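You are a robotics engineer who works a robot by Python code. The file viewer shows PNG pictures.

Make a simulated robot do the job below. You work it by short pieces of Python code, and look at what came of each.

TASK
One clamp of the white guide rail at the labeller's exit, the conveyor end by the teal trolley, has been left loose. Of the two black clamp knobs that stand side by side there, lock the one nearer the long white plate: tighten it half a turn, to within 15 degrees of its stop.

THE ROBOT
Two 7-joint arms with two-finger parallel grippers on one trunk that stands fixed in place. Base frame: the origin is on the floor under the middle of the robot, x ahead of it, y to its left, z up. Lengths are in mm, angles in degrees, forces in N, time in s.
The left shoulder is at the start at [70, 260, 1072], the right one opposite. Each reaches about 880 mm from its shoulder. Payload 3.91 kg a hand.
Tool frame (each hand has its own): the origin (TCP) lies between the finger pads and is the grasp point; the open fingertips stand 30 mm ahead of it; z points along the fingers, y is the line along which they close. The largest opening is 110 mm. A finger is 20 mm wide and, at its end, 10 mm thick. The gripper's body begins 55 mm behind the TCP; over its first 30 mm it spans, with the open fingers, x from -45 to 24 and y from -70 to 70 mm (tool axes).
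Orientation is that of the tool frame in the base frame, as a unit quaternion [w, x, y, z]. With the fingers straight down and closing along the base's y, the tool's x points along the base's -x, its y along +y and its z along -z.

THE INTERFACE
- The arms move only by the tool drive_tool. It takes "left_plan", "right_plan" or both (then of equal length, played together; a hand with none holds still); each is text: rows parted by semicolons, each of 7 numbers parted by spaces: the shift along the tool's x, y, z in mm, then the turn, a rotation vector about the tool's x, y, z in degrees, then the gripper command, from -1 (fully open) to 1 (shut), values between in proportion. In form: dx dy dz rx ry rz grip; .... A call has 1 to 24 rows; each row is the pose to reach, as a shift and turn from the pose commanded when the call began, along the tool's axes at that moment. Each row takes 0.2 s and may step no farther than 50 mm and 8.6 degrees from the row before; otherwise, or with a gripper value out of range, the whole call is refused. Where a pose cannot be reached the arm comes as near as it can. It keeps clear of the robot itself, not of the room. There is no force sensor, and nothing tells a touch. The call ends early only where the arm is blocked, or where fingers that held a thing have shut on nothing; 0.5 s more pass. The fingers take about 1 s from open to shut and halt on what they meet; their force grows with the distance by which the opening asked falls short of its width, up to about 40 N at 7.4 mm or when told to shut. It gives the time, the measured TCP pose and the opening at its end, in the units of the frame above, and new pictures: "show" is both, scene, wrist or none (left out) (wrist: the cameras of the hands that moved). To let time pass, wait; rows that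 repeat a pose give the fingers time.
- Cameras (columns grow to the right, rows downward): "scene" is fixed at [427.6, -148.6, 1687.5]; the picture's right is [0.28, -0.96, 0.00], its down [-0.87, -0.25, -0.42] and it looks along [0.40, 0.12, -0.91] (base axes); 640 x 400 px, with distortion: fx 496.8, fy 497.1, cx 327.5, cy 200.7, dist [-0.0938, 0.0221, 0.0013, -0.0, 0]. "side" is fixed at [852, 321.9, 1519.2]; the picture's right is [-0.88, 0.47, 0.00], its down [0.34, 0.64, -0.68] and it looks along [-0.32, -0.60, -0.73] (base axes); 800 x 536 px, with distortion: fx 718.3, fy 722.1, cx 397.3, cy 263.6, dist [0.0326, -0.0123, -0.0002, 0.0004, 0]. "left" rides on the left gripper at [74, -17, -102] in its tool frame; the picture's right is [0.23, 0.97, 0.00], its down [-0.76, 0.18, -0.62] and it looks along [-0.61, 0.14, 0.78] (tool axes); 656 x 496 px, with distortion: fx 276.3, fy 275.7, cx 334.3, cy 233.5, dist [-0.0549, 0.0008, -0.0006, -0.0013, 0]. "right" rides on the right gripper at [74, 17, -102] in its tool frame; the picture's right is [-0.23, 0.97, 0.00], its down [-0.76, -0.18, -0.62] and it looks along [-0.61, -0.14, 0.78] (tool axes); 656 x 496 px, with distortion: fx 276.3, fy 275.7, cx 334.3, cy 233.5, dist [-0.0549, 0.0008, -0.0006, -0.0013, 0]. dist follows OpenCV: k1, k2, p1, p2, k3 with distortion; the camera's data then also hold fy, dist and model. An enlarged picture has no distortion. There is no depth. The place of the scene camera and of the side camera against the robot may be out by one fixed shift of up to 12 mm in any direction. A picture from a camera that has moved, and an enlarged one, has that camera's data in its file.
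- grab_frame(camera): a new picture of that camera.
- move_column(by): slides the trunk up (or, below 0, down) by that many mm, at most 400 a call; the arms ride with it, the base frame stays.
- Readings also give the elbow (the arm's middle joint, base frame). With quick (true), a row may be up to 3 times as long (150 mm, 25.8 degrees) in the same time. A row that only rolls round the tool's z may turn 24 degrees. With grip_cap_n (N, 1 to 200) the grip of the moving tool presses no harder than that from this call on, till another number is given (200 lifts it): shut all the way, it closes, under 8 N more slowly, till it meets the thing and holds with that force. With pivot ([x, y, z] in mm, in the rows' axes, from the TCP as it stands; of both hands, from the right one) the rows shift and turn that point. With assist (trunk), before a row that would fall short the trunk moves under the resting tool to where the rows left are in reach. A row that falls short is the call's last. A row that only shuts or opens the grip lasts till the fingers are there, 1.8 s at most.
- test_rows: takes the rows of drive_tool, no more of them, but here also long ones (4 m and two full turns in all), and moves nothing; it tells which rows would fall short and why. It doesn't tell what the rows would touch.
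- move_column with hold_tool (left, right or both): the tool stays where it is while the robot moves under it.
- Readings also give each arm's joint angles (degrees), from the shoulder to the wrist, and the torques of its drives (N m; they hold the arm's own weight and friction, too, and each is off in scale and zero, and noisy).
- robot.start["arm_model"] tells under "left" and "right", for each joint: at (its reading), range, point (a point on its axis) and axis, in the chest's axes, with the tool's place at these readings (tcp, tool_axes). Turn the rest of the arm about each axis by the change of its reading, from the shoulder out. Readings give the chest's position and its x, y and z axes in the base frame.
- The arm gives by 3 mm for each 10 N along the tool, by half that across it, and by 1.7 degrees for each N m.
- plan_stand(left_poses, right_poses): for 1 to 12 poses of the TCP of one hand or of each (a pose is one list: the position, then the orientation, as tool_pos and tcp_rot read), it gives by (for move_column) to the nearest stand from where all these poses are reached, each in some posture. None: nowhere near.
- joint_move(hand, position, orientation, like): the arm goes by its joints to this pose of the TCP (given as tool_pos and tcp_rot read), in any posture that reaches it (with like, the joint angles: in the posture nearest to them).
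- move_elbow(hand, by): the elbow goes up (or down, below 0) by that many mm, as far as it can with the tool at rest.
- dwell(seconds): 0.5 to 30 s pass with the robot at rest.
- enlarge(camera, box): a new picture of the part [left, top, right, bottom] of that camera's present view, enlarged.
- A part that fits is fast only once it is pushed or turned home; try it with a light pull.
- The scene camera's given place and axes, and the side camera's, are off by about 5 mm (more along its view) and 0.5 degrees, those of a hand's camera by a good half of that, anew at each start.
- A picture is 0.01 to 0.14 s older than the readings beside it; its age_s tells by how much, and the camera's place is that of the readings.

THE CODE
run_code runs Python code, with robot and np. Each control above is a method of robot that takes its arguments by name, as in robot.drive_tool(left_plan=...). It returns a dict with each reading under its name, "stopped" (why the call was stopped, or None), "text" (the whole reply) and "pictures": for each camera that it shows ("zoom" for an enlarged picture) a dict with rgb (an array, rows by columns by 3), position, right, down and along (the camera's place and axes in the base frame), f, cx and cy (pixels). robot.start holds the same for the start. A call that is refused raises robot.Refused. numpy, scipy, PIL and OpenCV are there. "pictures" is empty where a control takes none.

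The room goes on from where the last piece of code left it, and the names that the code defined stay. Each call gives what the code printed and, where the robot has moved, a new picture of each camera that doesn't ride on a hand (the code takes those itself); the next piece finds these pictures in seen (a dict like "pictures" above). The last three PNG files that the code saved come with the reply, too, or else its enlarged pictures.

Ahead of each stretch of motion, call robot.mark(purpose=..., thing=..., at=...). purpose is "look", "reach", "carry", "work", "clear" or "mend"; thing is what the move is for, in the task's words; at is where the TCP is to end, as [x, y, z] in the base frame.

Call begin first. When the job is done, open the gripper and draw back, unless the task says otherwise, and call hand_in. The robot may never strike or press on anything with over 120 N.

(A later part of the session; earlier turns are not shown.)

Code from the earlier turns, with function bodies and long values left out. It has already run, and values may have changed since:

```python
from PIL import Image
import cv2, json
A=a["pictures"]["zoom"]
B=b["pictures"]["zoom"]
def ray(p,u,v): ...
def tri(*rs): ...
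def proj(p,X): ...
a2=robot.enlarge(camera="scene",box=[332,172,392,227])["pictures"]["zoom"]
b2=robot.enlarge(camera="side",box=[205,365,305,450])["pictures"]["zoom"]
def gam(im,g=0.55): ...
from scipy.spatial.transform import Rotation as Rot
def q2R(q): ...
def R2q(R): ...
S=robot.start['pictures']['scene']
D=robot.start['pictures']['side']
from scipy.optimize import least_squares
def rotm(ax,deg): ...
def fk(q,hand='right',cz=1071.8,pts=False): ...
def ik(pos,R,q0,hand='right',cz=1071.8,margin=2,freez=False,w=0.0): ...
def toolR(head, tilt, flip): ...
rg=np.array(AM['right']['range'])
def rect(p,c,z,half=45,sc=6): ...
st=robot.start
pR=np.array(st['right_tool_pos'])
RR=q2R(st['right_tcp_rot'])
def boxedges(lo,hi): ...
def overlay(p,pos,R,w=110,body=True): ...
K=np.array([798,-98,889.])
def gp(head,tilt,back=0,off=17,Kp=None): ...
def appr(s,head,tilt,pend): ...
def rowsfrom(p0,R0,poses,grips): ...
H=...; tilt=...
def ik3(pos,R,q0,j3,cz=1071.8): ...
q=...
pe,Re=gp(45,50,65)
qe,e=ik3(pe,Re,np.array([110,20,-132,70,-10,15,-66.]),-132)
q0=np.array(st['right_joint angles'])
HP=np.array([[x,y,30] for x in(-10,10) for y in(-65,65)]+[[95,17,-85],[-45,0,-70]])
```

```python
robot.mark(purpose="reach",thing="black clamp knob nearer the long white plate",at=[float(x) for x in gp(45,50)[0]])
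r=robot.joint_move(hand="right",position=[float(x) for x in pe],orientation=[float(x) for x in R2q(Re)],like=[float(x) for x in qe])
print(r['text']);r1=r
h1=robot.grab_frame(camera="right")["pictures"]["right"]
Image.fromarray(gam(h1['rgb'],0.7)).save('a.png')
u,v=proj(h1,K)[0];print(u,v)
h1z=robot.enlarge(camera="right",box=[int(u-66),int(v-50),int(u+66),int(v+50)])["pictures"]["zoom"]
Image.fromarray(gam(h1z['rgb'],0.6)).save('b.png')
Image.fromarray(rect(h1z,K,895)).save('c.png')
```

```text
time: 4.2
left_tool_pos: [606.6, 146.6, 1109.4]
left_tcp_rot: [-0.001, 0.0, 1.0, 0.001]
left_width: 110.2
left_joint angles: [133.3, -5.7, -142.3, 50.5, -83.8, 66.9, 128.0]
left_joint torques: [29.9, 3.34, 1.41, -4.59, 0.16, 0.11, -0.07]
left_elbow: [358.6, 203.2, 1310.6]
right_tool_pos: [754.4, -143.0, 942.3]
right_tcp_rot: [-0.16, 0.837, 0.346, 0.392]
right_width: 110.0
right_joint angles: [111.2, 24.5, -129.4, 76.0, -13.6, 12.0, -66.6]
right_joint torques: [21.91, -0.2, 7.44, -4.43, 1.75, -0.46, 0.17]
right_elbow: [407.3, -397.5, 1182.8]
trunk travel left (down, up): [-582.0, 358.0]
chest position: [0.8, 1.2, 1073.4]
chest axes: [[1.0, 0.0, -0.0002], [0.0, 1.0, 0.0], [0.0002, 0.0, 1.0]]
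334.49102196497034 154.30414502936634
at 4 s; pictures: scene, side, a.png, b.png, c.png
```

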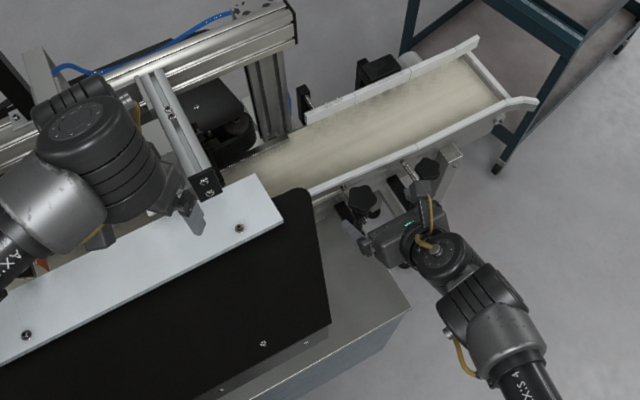

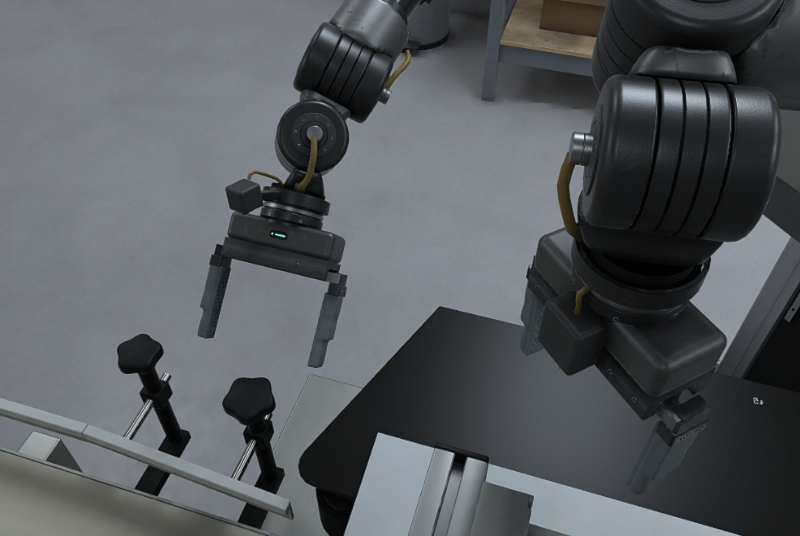

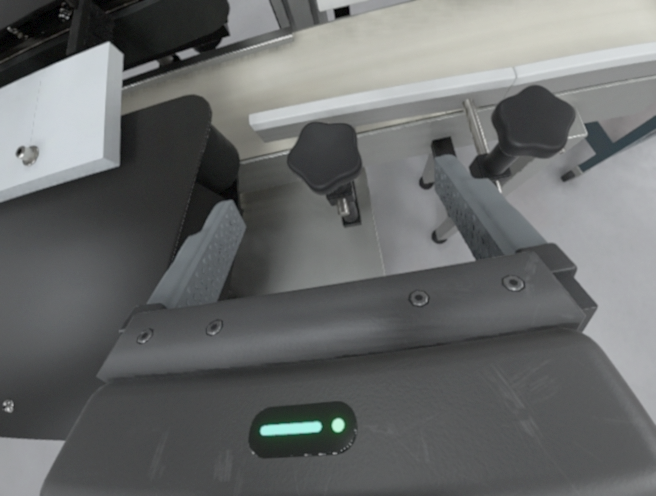

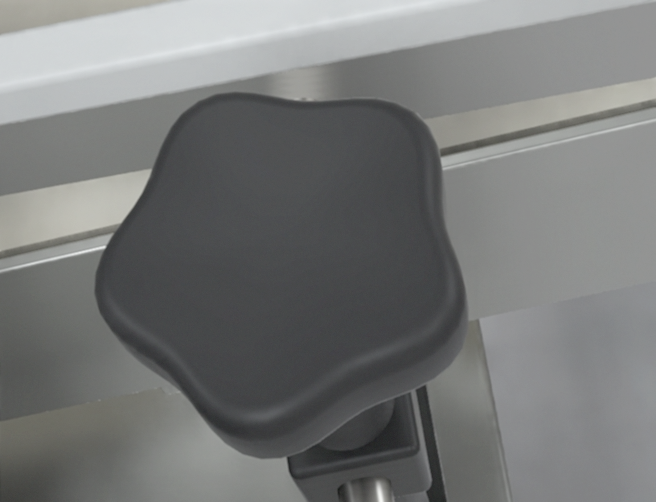

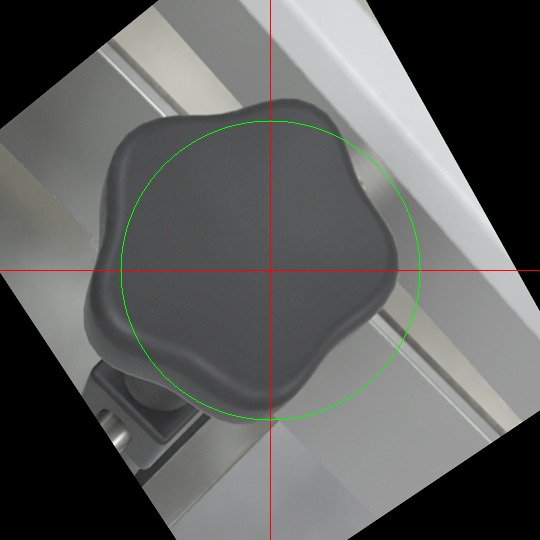

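```python
p1=np.array(r1['right_tool_pos']);R1=q2R(r1['right_tcp_rot'])
z1=robot.enlarge(camera="side",box=[170,290,370,424])["pictures"]["zoom"]
z3=robot.enlarge(camera="scene",box=[325,175,445,250])["pictures"]["zoom"]
z2=robot.enlarge(camera="right",box=[180,90,500,330])["pictures"]["zoom"]
def ov2(p,pos,R,w=110,s=2):
    pp=dict(p);pp['rgb']=cv2.resize(p['rgb'],None,fx=s,fy=s,interpolation=cv2.INTER_CUBIC);pp['f']=p['f']*s;pp['cx']=(p['cx']+.5)*s-.5;pp['cy']=(p['cy']+.5)*s-.5
    return overlay(pp,pos,R,w,False)
Image.fromarray(ov2(z1,p1,R1)).save('a.png')
Image.fromarray(ov2(z2,p1,R1)).save('b.png')
Image.fromarray(ov2(z3,p1,R1)).save('c.png')
print(z1['f'],z2['f'],z3['f'])
```

```text
2882.0 546.6 2614.5
at 4 s; pictures: a.png, b.png, c.png
```

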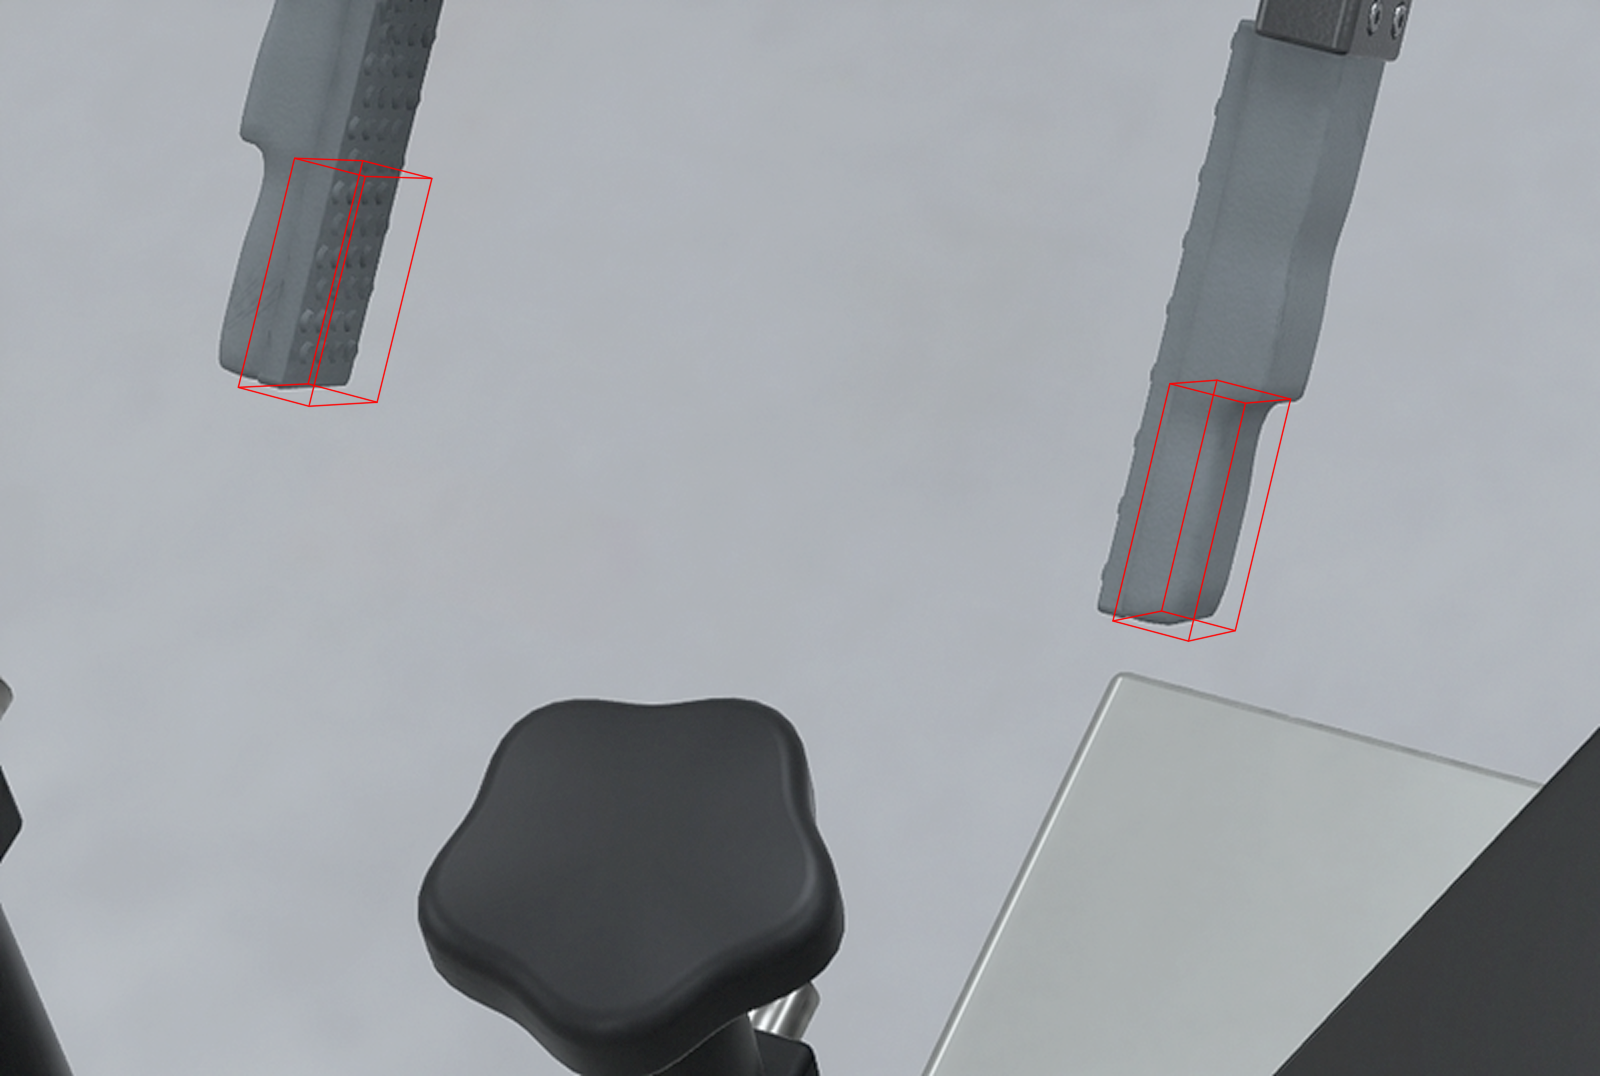

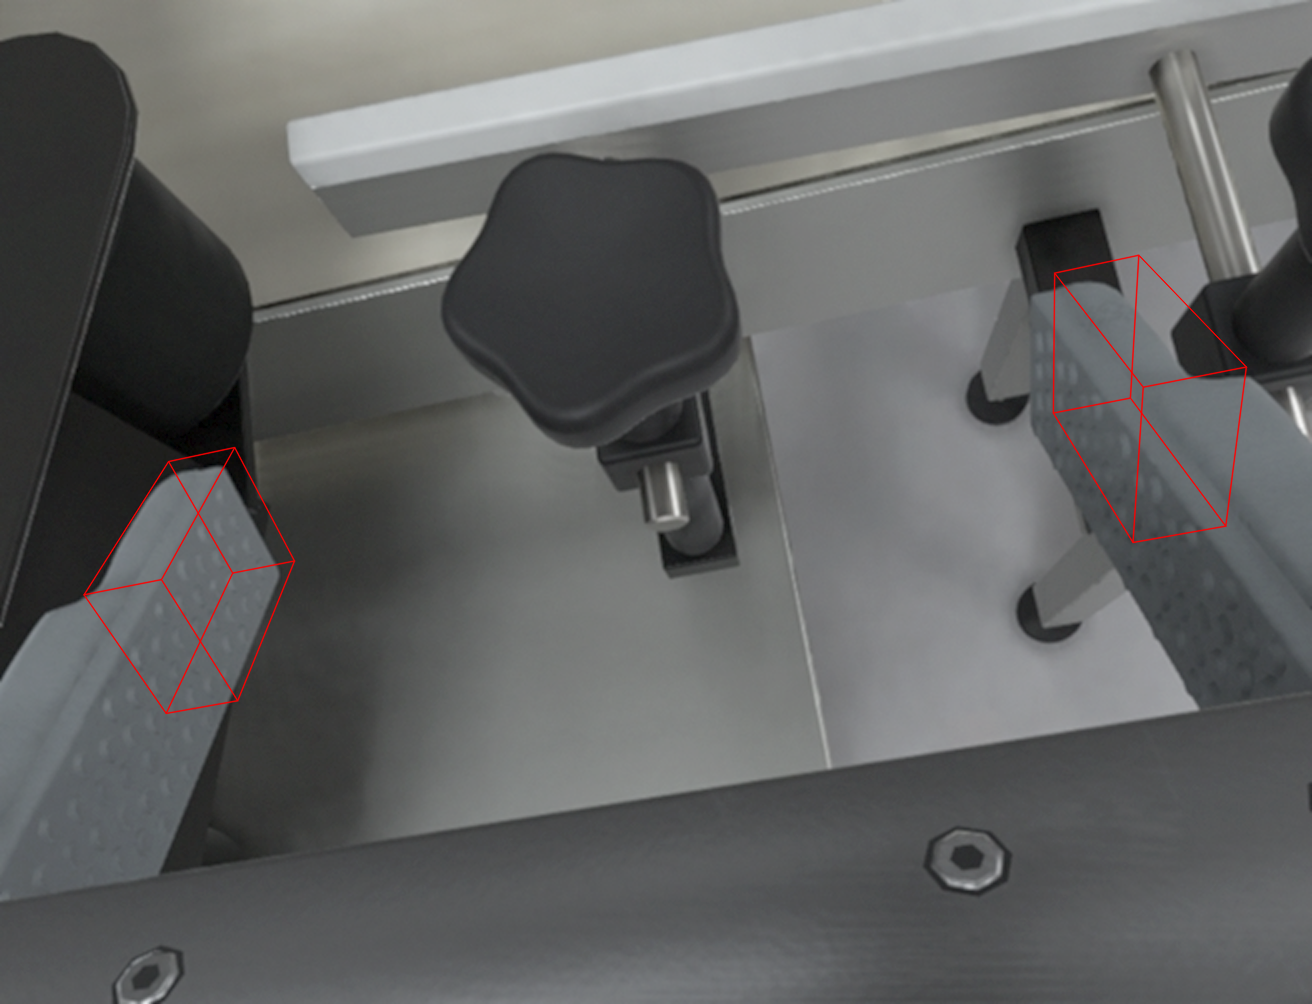

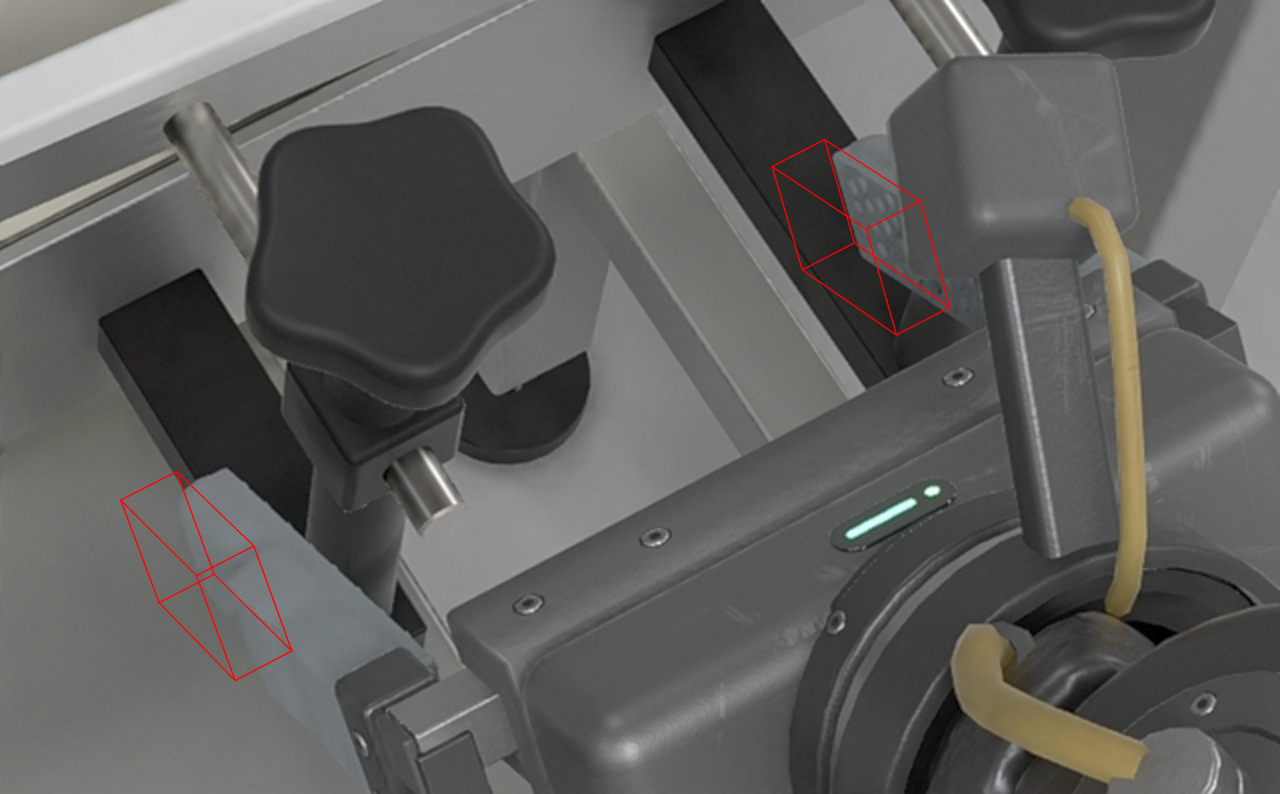

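```python
def calib(p,pts,uv,wdepth):
    W=np.array(pts,float)@R1.T+p1;uv=(np.array(uv,float)+.5)/2-.5
    def f(d):
        pp=dict(p);pp['position']=p['position']+d
        return np.r_[(proj(pp,W)-uv).ravel(),wdepth*d@p['along']]
    s=least_squares(f,np.zeros(3));return s.x,s.fun
print(proj(z1,np.array([[10,55,30],[10,-55,30]])@R1.T+p1)*2)
dside,f1=calib(z1,[[10,55,30],[10,-55,30]],[(281,389),(1097,609)],3)
dscene,f3=calib(z3,[[10,55,30],[10,-55,30]],[(833,152),(226,466)],3)
dh,f2=calib(z2,[[10,-55.5,30],[-10,-55.5,30],[10,55.5,30],[-10,55.5,30]],[(222,464),(280,572),(1031,293),(1032,428)],0.1)
dh_tool=R1.T@dh
print(dside,f1,dscene,f3,dh,dh_tool,f2)
def fix(p,d): pp=dict(p);pp['position']=p['position']+d;return pp
from scipy.ndimage import map_coordinates,gaussian_filter
def knobpts(c,phi,r0,a,h,e=2.5):
    th=np.radians(np.arange(0,360,1.));r=r0+a*np.cos(5*(th-np.radians(phi)))
    rings=[]
    for t in np.radians([0,22,45,68,90]):
        for z in (-e+e*np.sin(t),-h+e-e*np.sin(t)):
            rr=r-e+e*np.cos(t);rings.append(np.c_[rr*np.cos(th),rr*np.sin(th),np.full(360,z)]+c)
    for z in np.linspace(-e,-h+e,5)[1:-1]: rings.append(np.c_[r*np.cos(th),r*np.sin(th),np.full(360,z)]+c)
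    return rings
def silh(p,rings,c0,ang):
    out=np.zeros(len(ang))
    for g in rings:
        uv=proj(p,g)-c0;an=np.arctan2(uv[:,1],uv[:,0]);out=np.maximum(out,np.interp(ang,an,np.hypot(*uv.T),period=2*np.pi))
    return out
def edges(p,rings,c0,ang,win):
    g=gaussian_filter(gam(p['rgb']).astype(float).mean(2),1.2);s=silh(p,rings,c0,ang);o=np.arange(-win,win,.25);E=[];Wt=[]
    for an,ss in zip(ang,s):
        v=map_coordinates(g,[c0[1]+(ss+o)*np.sin(an),c0[0]+(ss+o)*np.cos(an)],order=1,mode='nearest');d=np.gradient(v)*4;i=np.argmax(d);E.append(ss+o[i]);Wt.append(d[i]>4)
    return np.array(E),np.array(Wt)
views=[fix(h1z,dh),fix(b2,dside),fix(a2,dscene)]
X0=tri(ray(views[0],283,247),ray(views[1],358,200),ray(views[2],322,180));print(X0)
x=np.r_[X0[0],-9,24.7,2.2,14]
ang=np.radians(np.arange(-180,180,4.))
sh=np.zeros((3,2))
for it,win in enumerate((20,12,6)):
    C0=[proj(p,x[:3]-[0,0,6])[0] for p in views]
    rings=knobpts(x[:3],*x[3:7])
    def shv(p,s): pp=dict(p);pp['cx']=p['cx']+s[0];pp['cy']=p['cy']+s[1];return pp
    EE=[edges(shv(p,s_),rings,c0,ang,win) for p,c0,s_ in zip(views,C0,sh)]
    def f(y):
        rings=knobpts(y[:3],*y[3:7]);s=y[7:].reshape(3,2)
        return np.concatenate([(silh(shv(p,s_),rings,c0,ang)-E)[Wt] for p,c0,(E,Wt),s_ in zip(views,C0,EE,s)]+[y[7:]*0.3])
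    s=least_squares(f,np.r_[x,sh.ravel()],loss='soft_l1',diff_step=None);x=s.x[:7];sh=s.x[7:].reshape(3,2)
    print(x,sh.ravel(),np.median(abs(s.fun)))
def drawsil(p,x):
    im=gam(p['rgb']).copy();c0=proj(p,x[:3]-[0,0,6])[0];ss=silh(p,knobpts(x[:3],*x[3:7]),c0,ang)
    for an,r_ in zip(ang,ss): cv2.circle(im,(int(round(c0[0]+r_*np.cos(an))),int(round(c0[1]+r_*np.sin(an)))),1,(255,0,0),-1)
    return im
for n,p,s_ in zip('abc',views,sh): Image.fromarray(drawsil(p,x)).save(n+'.png')
xk=x.copy()
```

```text
[[ 308.01  405.27]
 [1111.93  619.95]]
[-1.79  2.25 -1.38] [ 3.17  1.44 -3.08 -1.4   0.65] [-3.69  8.11 -0.79] [-3.23  2.31  3.14 -2.25  0.52] [ 2.67 -1.57  2.62] [ 2.51  3.01 -1.07] [-0.32 -0.47  0.54  0.73  0.02 -0.3  -0.2   0.12 -0.28]
(array([796.32, -96.91, 899.9 ]), [np.float64(0.5523829832671653), np.float64(0.3183411900787805), np.float64(0.28238602261738377)])
[796.3  -96.5  899.04  -9.14  24.81   2.12  12.54] [-6.67  0.72 -1.66 -8.67 -1.22  0.62] 0.4755564142383548
[796.56 -96.42 898.75  -9.19  24.82   2.11  12.41] [ -7.96   1.42  -0.62 -10.43  -1.11   1.1 ] 0.4629117648516683
[796.47 -96.34 898.82  -9.22  24.83   2.11  12.35] [ -7.03   1.46  -1.19 -10.26  -0.74   1.08] 0.39589952035538545
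at 4 s; pictures: a.png, b.png, c.png
```

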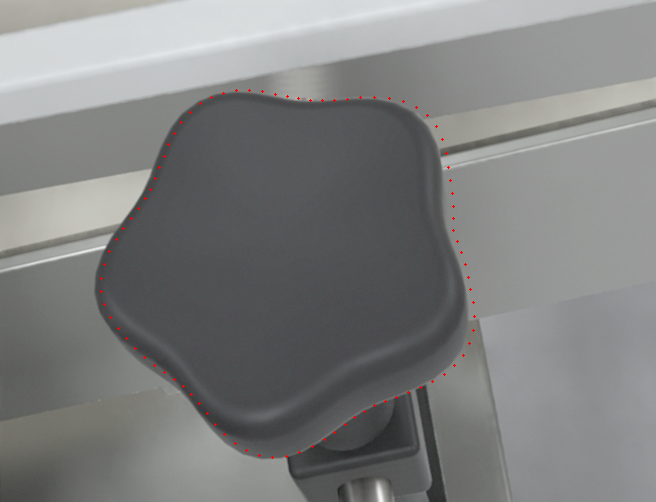

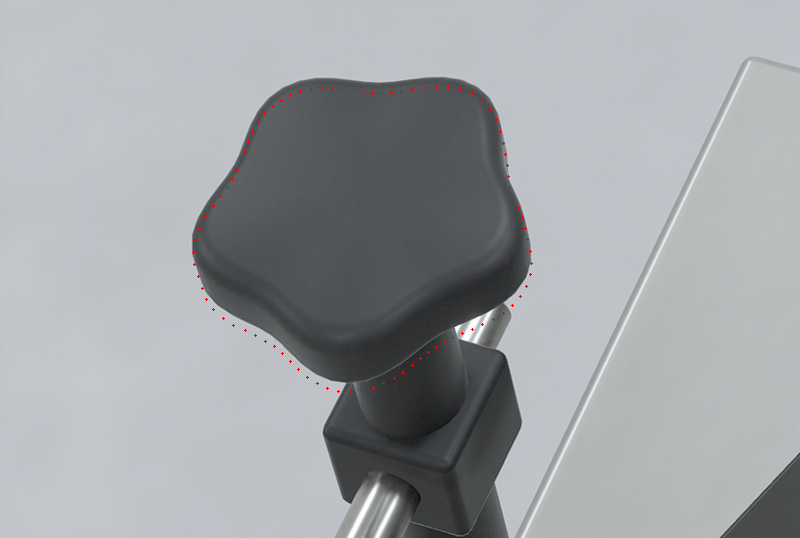

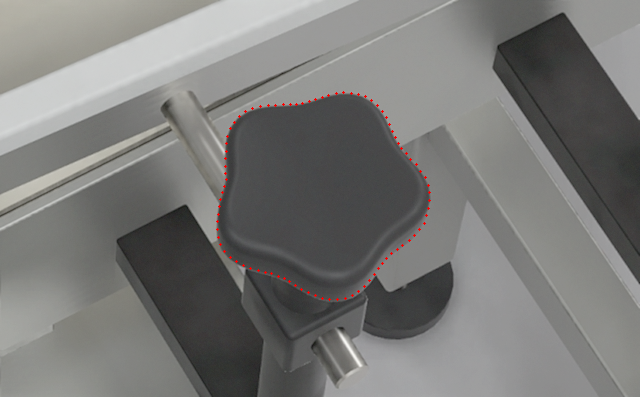

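```python
K=np.array([796.2,-96.2,892.6]);TILT=50
def grasp(head,side,back=0,tilt=TILT):
    # side +1: the single lobe lies on the hand's left
    a=np.radians(head+90);return gp(head,tilt,back,17,K+1.6*side*np.array([np.cos(a),np.sin(a),0]))
cp,cR=p1.copy(),R1.copy()
def go(poses,grips,**kw):
    global cp,cR
    r=robot.drive_tool(right_plan=rowsfrom(cp,cR,poses,grips),**kw)
    cp,cR=poses[-1]
    p=np.array(r['right_tool_pos']);R=q2R(r['right_tcp_rot'])
    print('stopped',r['stopped'],'t',r['time'],'pos err',p-cp,'rot err',np.degrees(Rot.from_matrix(R@cR.T).as_rotvec()),'w',r['right_width'])
    print(r['right_joint angles'],r['right_joint torques'],r['chest position'])
    return r
pg,Rg=grasp(44.8,1)
ss=[.1,.3,.55,.78,.94,1]
poses=[(cp+(pg-cp)*s,Rg) for s in ss]+[(pg,Rg)]
grips=[-.85,-.7,-.55,-.4,-.3,-.25,1]
robot.mark(purpose="reach",thing="black clamp knob nearer the long white plate",at=[float(v) for v in pg])
r2=go(poses,grips)
def look(r,box=[170,300,370,470]):
    R=q2R(r['right_tcp_rot'])
    h=robot.grab_frame(camera="right")["pictures"]["right"]
    u,v=proj(fix(h,R@dh_tool),K)[0]
    hz=fix(robot.enlarge(camera="right",box=[int(u-106),int(v-80),int(u+106),int(v+80)])["pictures"]["zoom"],R@dh_tool)
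    sz=fix(robot.enlarge(camera="side",box=box)["pictures"]["zoom"],dside)
    Image.fromarray(gam(hz['rgb'],0.6)).save('a.png');Image.fromarray(gam(sz['rgb'],0.6)).save('b.png')
    Image.fromarray(rect(hz,K,897)).save('c.png')
    return hz,sz
hz2,sz2=look(r2)
for hend in (-29,-31,-33,-35):
    H=np.linspace(44.8,hend,15)[1:]
    print(hend,robot.test_rows(right_plan=rowsfrom(cp,cR,[grasp(h,1) for h in H],[1]*len(H)))['text'])
```

```text
stopped None t 6.9 pos err [ 0.37  0.04 -2.13] rot err [0.05 0.33 0.2 ] w 50.8
[102.5, 17.9, -123.4, 63.2, -16.5, 14.2, -70.4] [22.95, -0.34, 6.97, -2.75, 1.57, 0.1, 0.23] [1.0, 1.0, 1073.1]
-29 every row is in reach
-31 every row is in reach
-33 every row is in reach
-35 every row is in reach
at 7 s; pictures: scene, side, a.png, b.png, c.png
```

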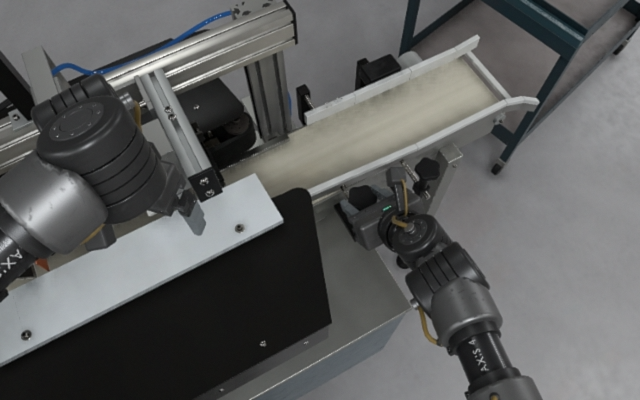

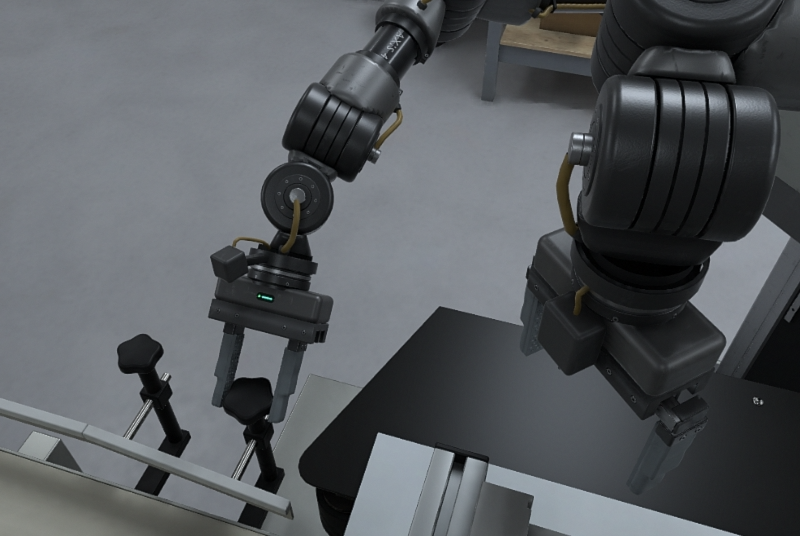

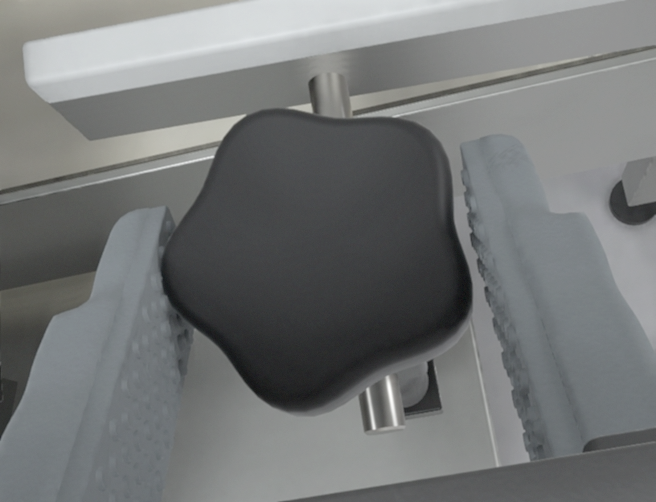

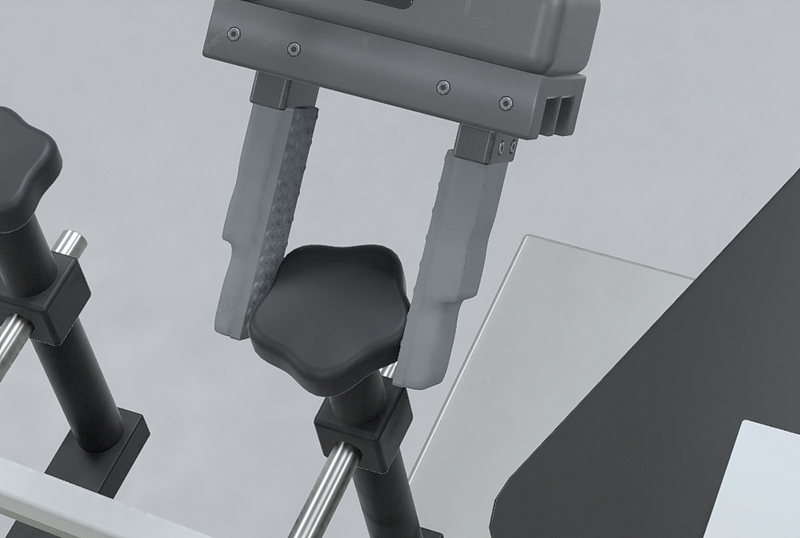

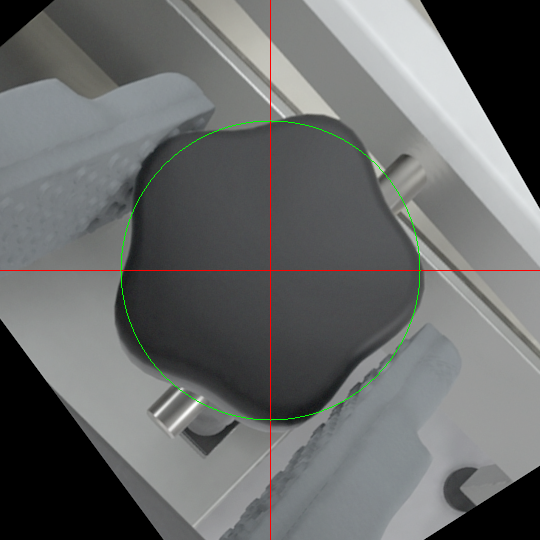

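```python
def fitknob(p,phi0,free_z=False,c=None):
    x=xk.copy();x[3]=phi0
    if c is not None:x[:3]=c
    for win in (22,12,6):
        c0=proj(p,x[:3]-[0,0,6])[0];E,Wt=edges(p,knobpts(x[:3],*x[3:7]),c0,ang,win)
        def f(y): return np.r_[(silh(p,knobpts(y[:3],y[3],*x[4:7]),c0,ang)-E)[Wt],(0.01 if free_z else 100)*(y[2]-xk[2])]
        s=least_squares(f,x[:4],loss='soft_l1');x[:4]=s.x
    return x,np.median(abs(s.fun)),Wt.sum()
hz2,sz2=look(r2)
print(robot.grab_frame(camera="right")['text'])
for p,fz in((hz2,False),(hz2,True),(sz2,False)):
    x,e,n=fitknob(p,-9,fz);print(x[:4],e,n)
x,e,n=fitknob(hz2,-9,True)
pp=dict(hz2);pp['rgb']=drawsil(hz2,x)
Image.fromarray(overlay(pp,np.array(r2['right_tool_pos']),q2R(r2['right_tcp_rot']),50.8,False)).save('a.png')
```

```text
taken
[795.35 -95.09 898.82  -9.03] 0.7955845835217872 89
[795.49 -94.67 898.07  -9.24] 1.1209081428832235 88
[796.37 -98.52 898.82 -11.37] 0.7278270346157996 82
at 7 s; pictures: b.png, c.png, a.png
```

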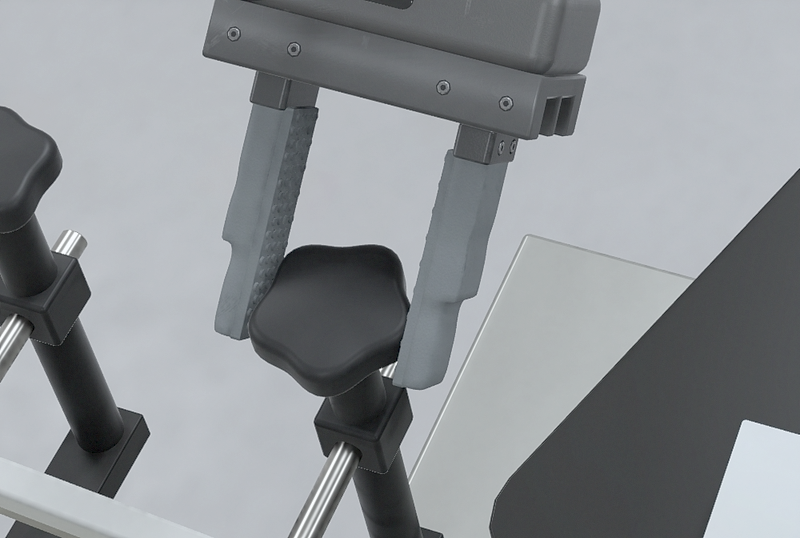

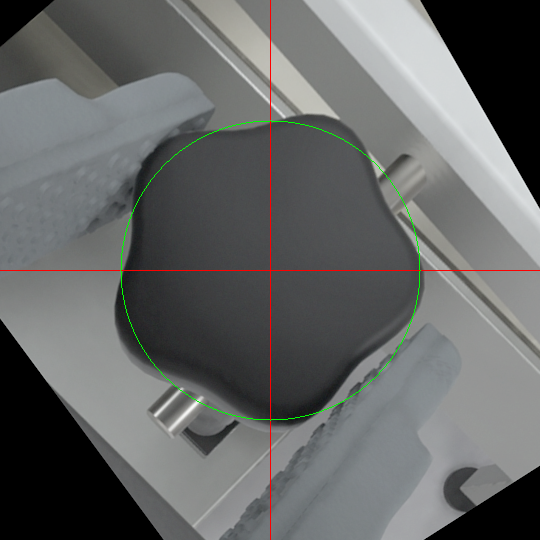

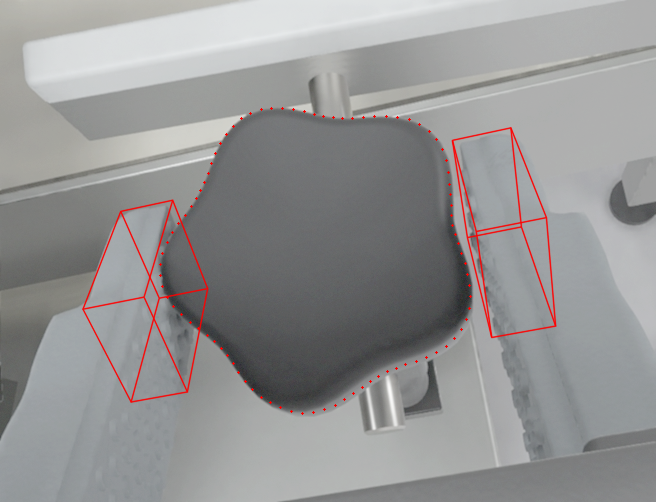

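```python
K=cp+17*cR[:,2];print(K)
def ease(n,ramp=3):
    v=np.minimum(1,np.minimum(np.arange(1,n+1),np.arange(n,0,-1))/(ramp+.0));return np.cumsum(v)/v.sum()
H=44.8+(-31-44.8)*ease(16)
poses=[grasp(h,0) for h in H]
print(robot.test_rows(right_plan=rowsfrom(cp,cR,poses,[1]*len(H)))['text'])
robot.mark(purpose="work",thing="black clamp knob nearer the long white plate",at=[float(v) for v in poses[-1][0]])
r3=go(poses,[1]*len(H))
hz3,sz3=look(r3)
x,e,n=fitknob(hz3,-85,False,[795.3,-95.1,898.8]);print(x[:4],e,n)
print(r3['left_tool_pos'])
```

```text
[795.07 -95.06 892.6 ]
every row is in reach
stopped None t 10.5 pos err [-0.31 -0.34  0.07] rot err [0.62 0.15 0.17] w 50.8
[96.8, -15.9, -114.7, 26.4, -69.8, -21.1, -16.0] [21.53, -0.53, 3.19, -2.13, 0.35, -0.38, 0.15] [0.8, 1.0, 1073.1]
[793.41 -96.01 898.81 -84.97] 1.197750252303905 85
[606.6, 146.3, 1109.5]
at 11 s; pictures: scene, side, a.png, b.png, c.png
```

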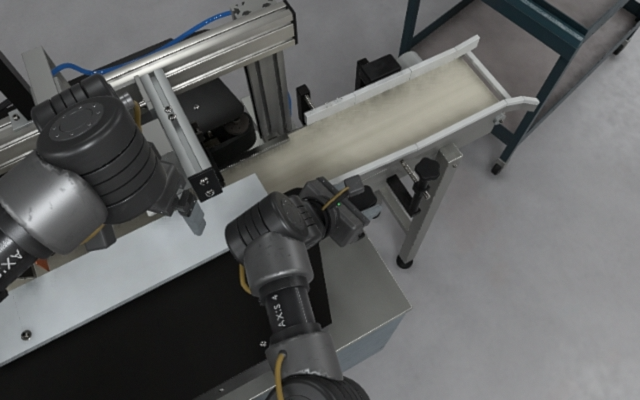

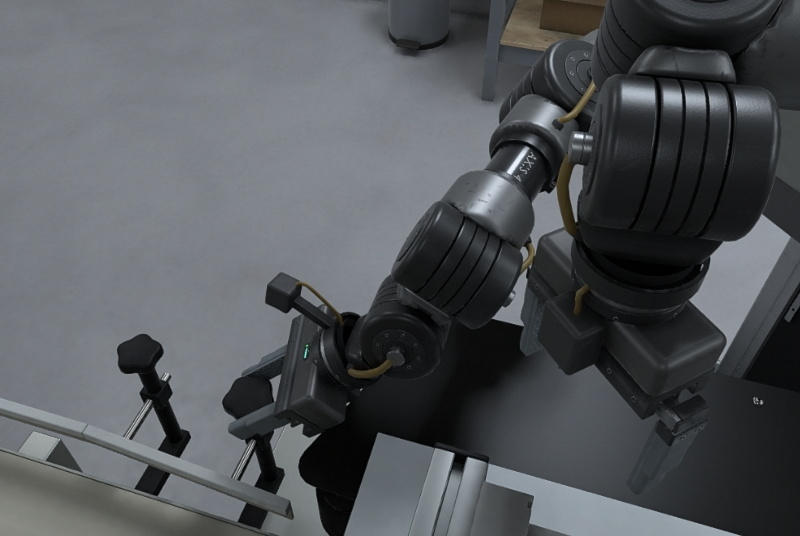

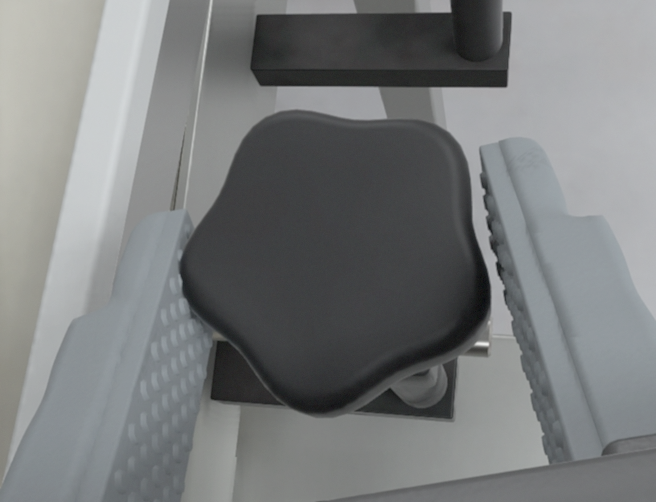

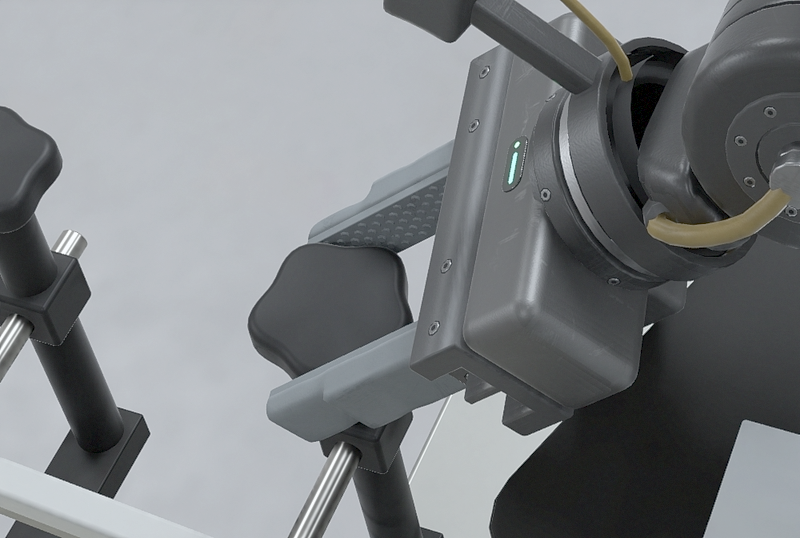

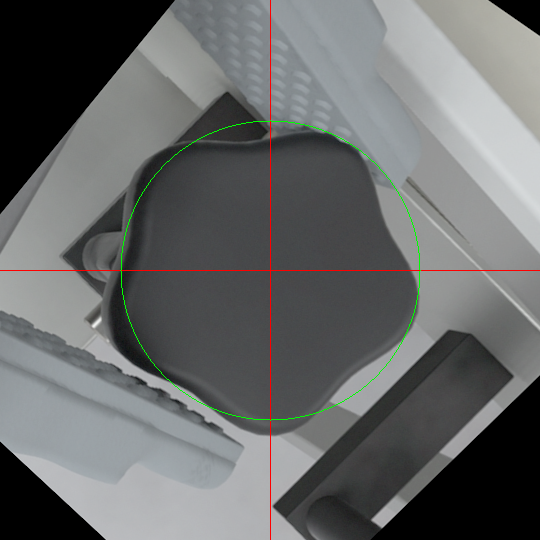

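```python
K2=tri(ray(fix(A,dscene),454,101),ray(fix(B,dside),232,97),ray(fix(h1,dh),535,115));print(K2)
for h2 in (71,73,75):
    H=-31+(h2+31)*ease(12);H2=h2+(-32-h2)*ease(12)
    poses=[grasp(h,0) for h in np.r_[H,H2]]
    print(h2,robot.test_rows(right_plan=rowsfrom(cp,cR,poses,[-.4]*len(poses)))['text'])
    p,R=grasp(h2,0)
    W=np.array([[-24,70,-55],[-24,58,-55],[24,70,-55],[-10,55,30]])@R.T+p
    print(np.hypot(*(W[:,:2]-K2[0][:2]).T),W[:,2],ik3(p,R,np.array([94,9,-130,30,-2,56,-83.]),-130))
```

```text
(array([ 877.96, -194.19,  911.47]), [np.float64(1.1221299503386055), np.float64(0.2174538525648803), np.float64(1.0482481693673464)])
71 every row is in reach
[40.82 52.78 48.8  89.63] [920.5  920.5  957.27 876.58] (array([  96.37,   10.65, -130.  ,   34.98,   -3.03,   52.71,  -82.35]), np.float64(5.836358140167146e-13))
73 every row is in reach
[38.25 50.25 49.12 91.24] [920.5  920.5  957.27 876.58] (array([  95.08,    9.27, -130.  ,   30.49,   -2.48,   56.85,  -83.34]), np.float64(2.8299191137053317e-13))
75 every row is in reach
[35.91 47.86 49.7  92.89] [920.5  920.5  957.27 876.58] (array([  93.37,    7.39, -130.  ,   24.59,   -1.88,   61.76,  -84.24]), np.float64(6.489073487731834e-12))
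at 11 s; pictures: scene, side
```

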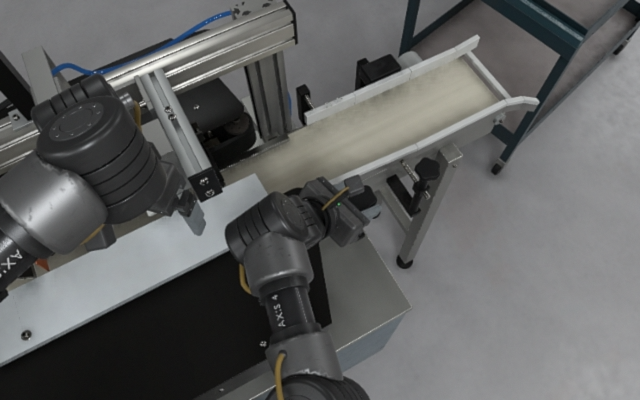

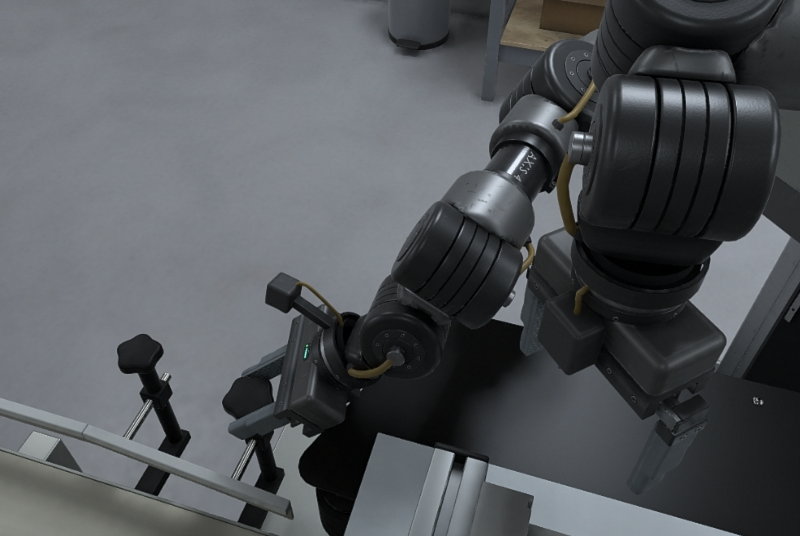

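```python
H=-31+(74+31)*ease(17)
poses=[(cp,cR)]+[grasp(h,0) for h in H]+[grasp(74,0)]
grips=[-.38]*(len(H)+1)+[1]
robot.mark(purpose="reach",thing="black clamp knob nearer the long white plate",at=[float(v) for v in poses[-1][0]])
r4=go(poses,grips)
hz4,sz4=look(r4)
x,e,n=fitknob(hz4,-85,False,[795.3,-95.1,898.8]);print(x[:4],e,n)
H=74+(-30.5-74)*ease(23,4)
print(robot.test_rows(right_plan=rowsfrom(cp,cR,[grasp(h,0) for h in H],[1]*len(H)))['text'])
```

```text
stopped None t 16.1 pos err [ 0.32  0.08 -0.33] rot err [-0.23  0.29  0.25] w 50.8
[94.3, 8.2, -128.0, 27.4, -6.5, 59.3, -87.5] [25.15, -0.79, 4.35, -4.07, 1.44, 0.86, 0.2] [1.9, 0.6, 1072.0]
[794.64 -94.85 898.81 -85.59] 1.7339528820672 85
every row is in reach
at 16 s; pictures: scene, side, a.png, b.png, c.png
```

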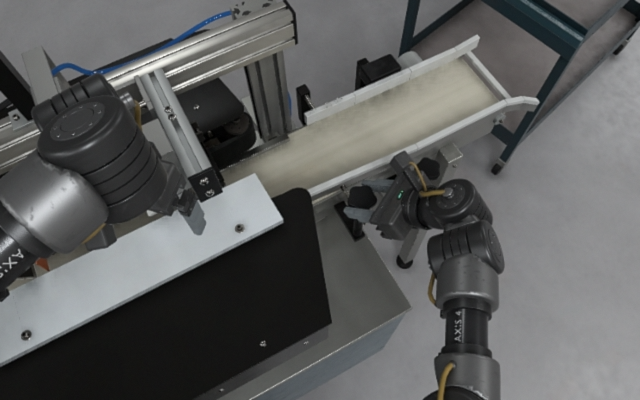

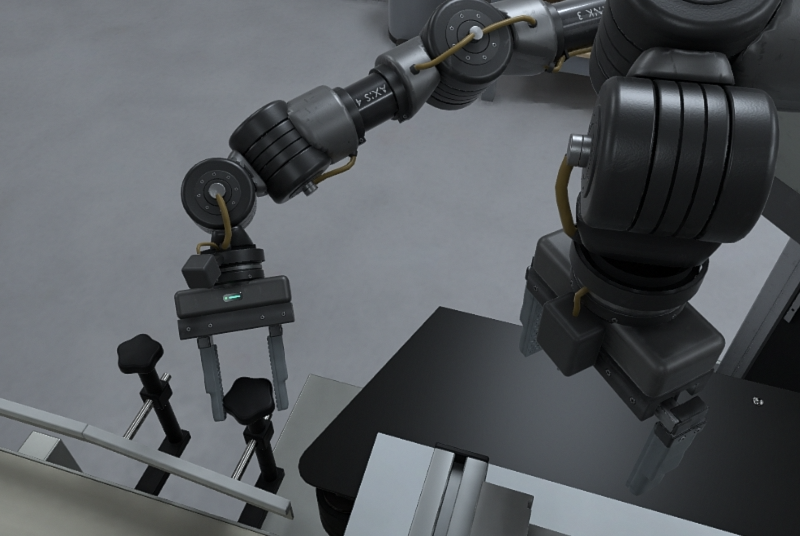

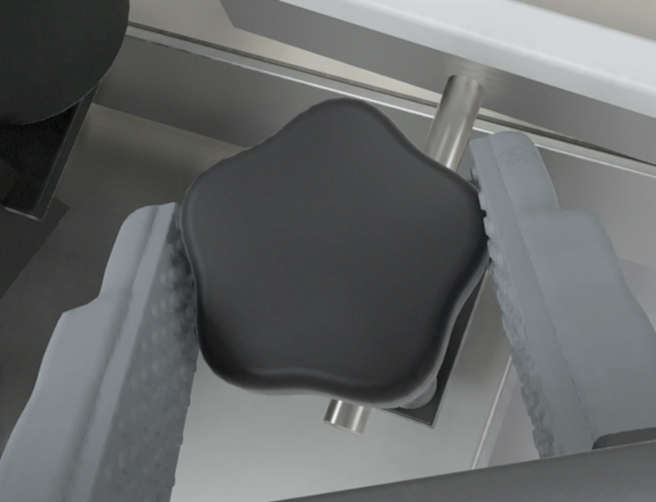

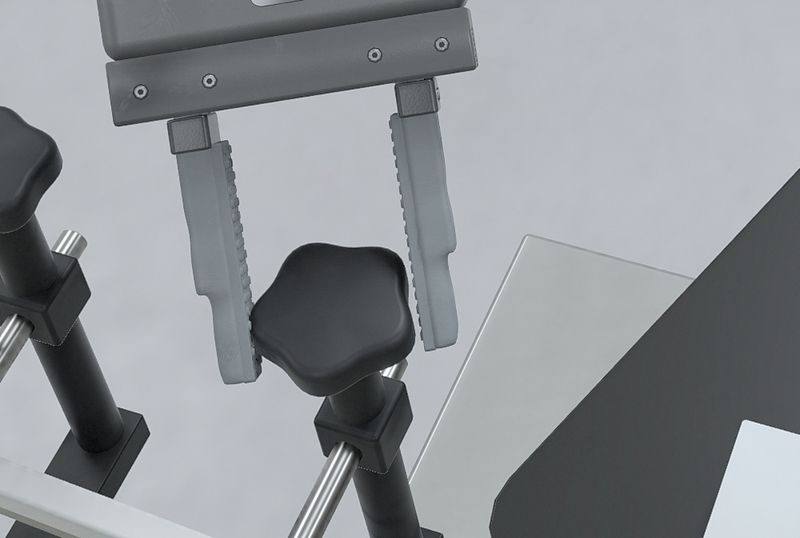

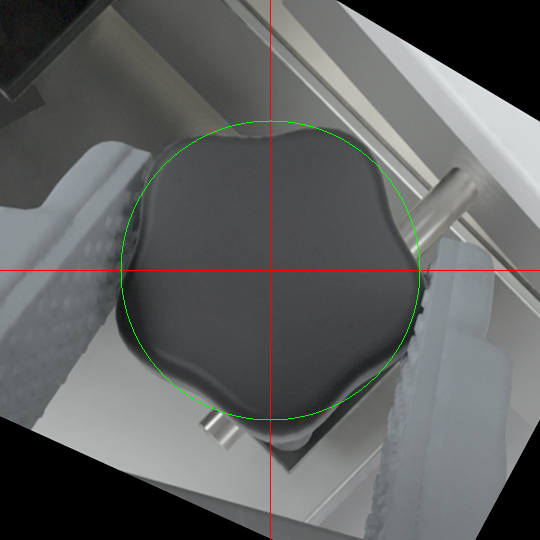

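```python
H=74+(-32-74)*ease(23,4)
poses=[grasp(h,0) for h in H]
robot.mark(purpose="work",thing="black clamp knob nearer the long white plate",at=[float(v) for v in poses[-1][0]])
r5=go(poses,[1]*len(H))
hz5,sz5=look(r5)
for ph in (-189,-175):
    x,e,n=fitknob(hz5,ph,False,[794,-95.7,898.8]);print(x[:4],e,n)
print(r5['left_tool_pos'])
```

```text
stopped None t 21.4 pos err [ 0.77 -1.64 -0.83] rot err [0.13 0.13 1.07] w 50.9
[96.4, -16.9, -115.2, 23.9, -69.6, -20.5, -17.4] [22.67, -1.35, 3.75, -3.14, 0.83, -0.38, 0.57] [0.5, -1.4, 1072.3]
[ 794.28  -96.57  898.81 -189.2 ] 2.6025975417634584 90
[ 794.23  -96.62  898.81 -189.14] 2.724523418618702 90
[607.0, 145.0, 1110.0]
at 21 s; pictures: scene, side, a.png, b.png, c.png
```

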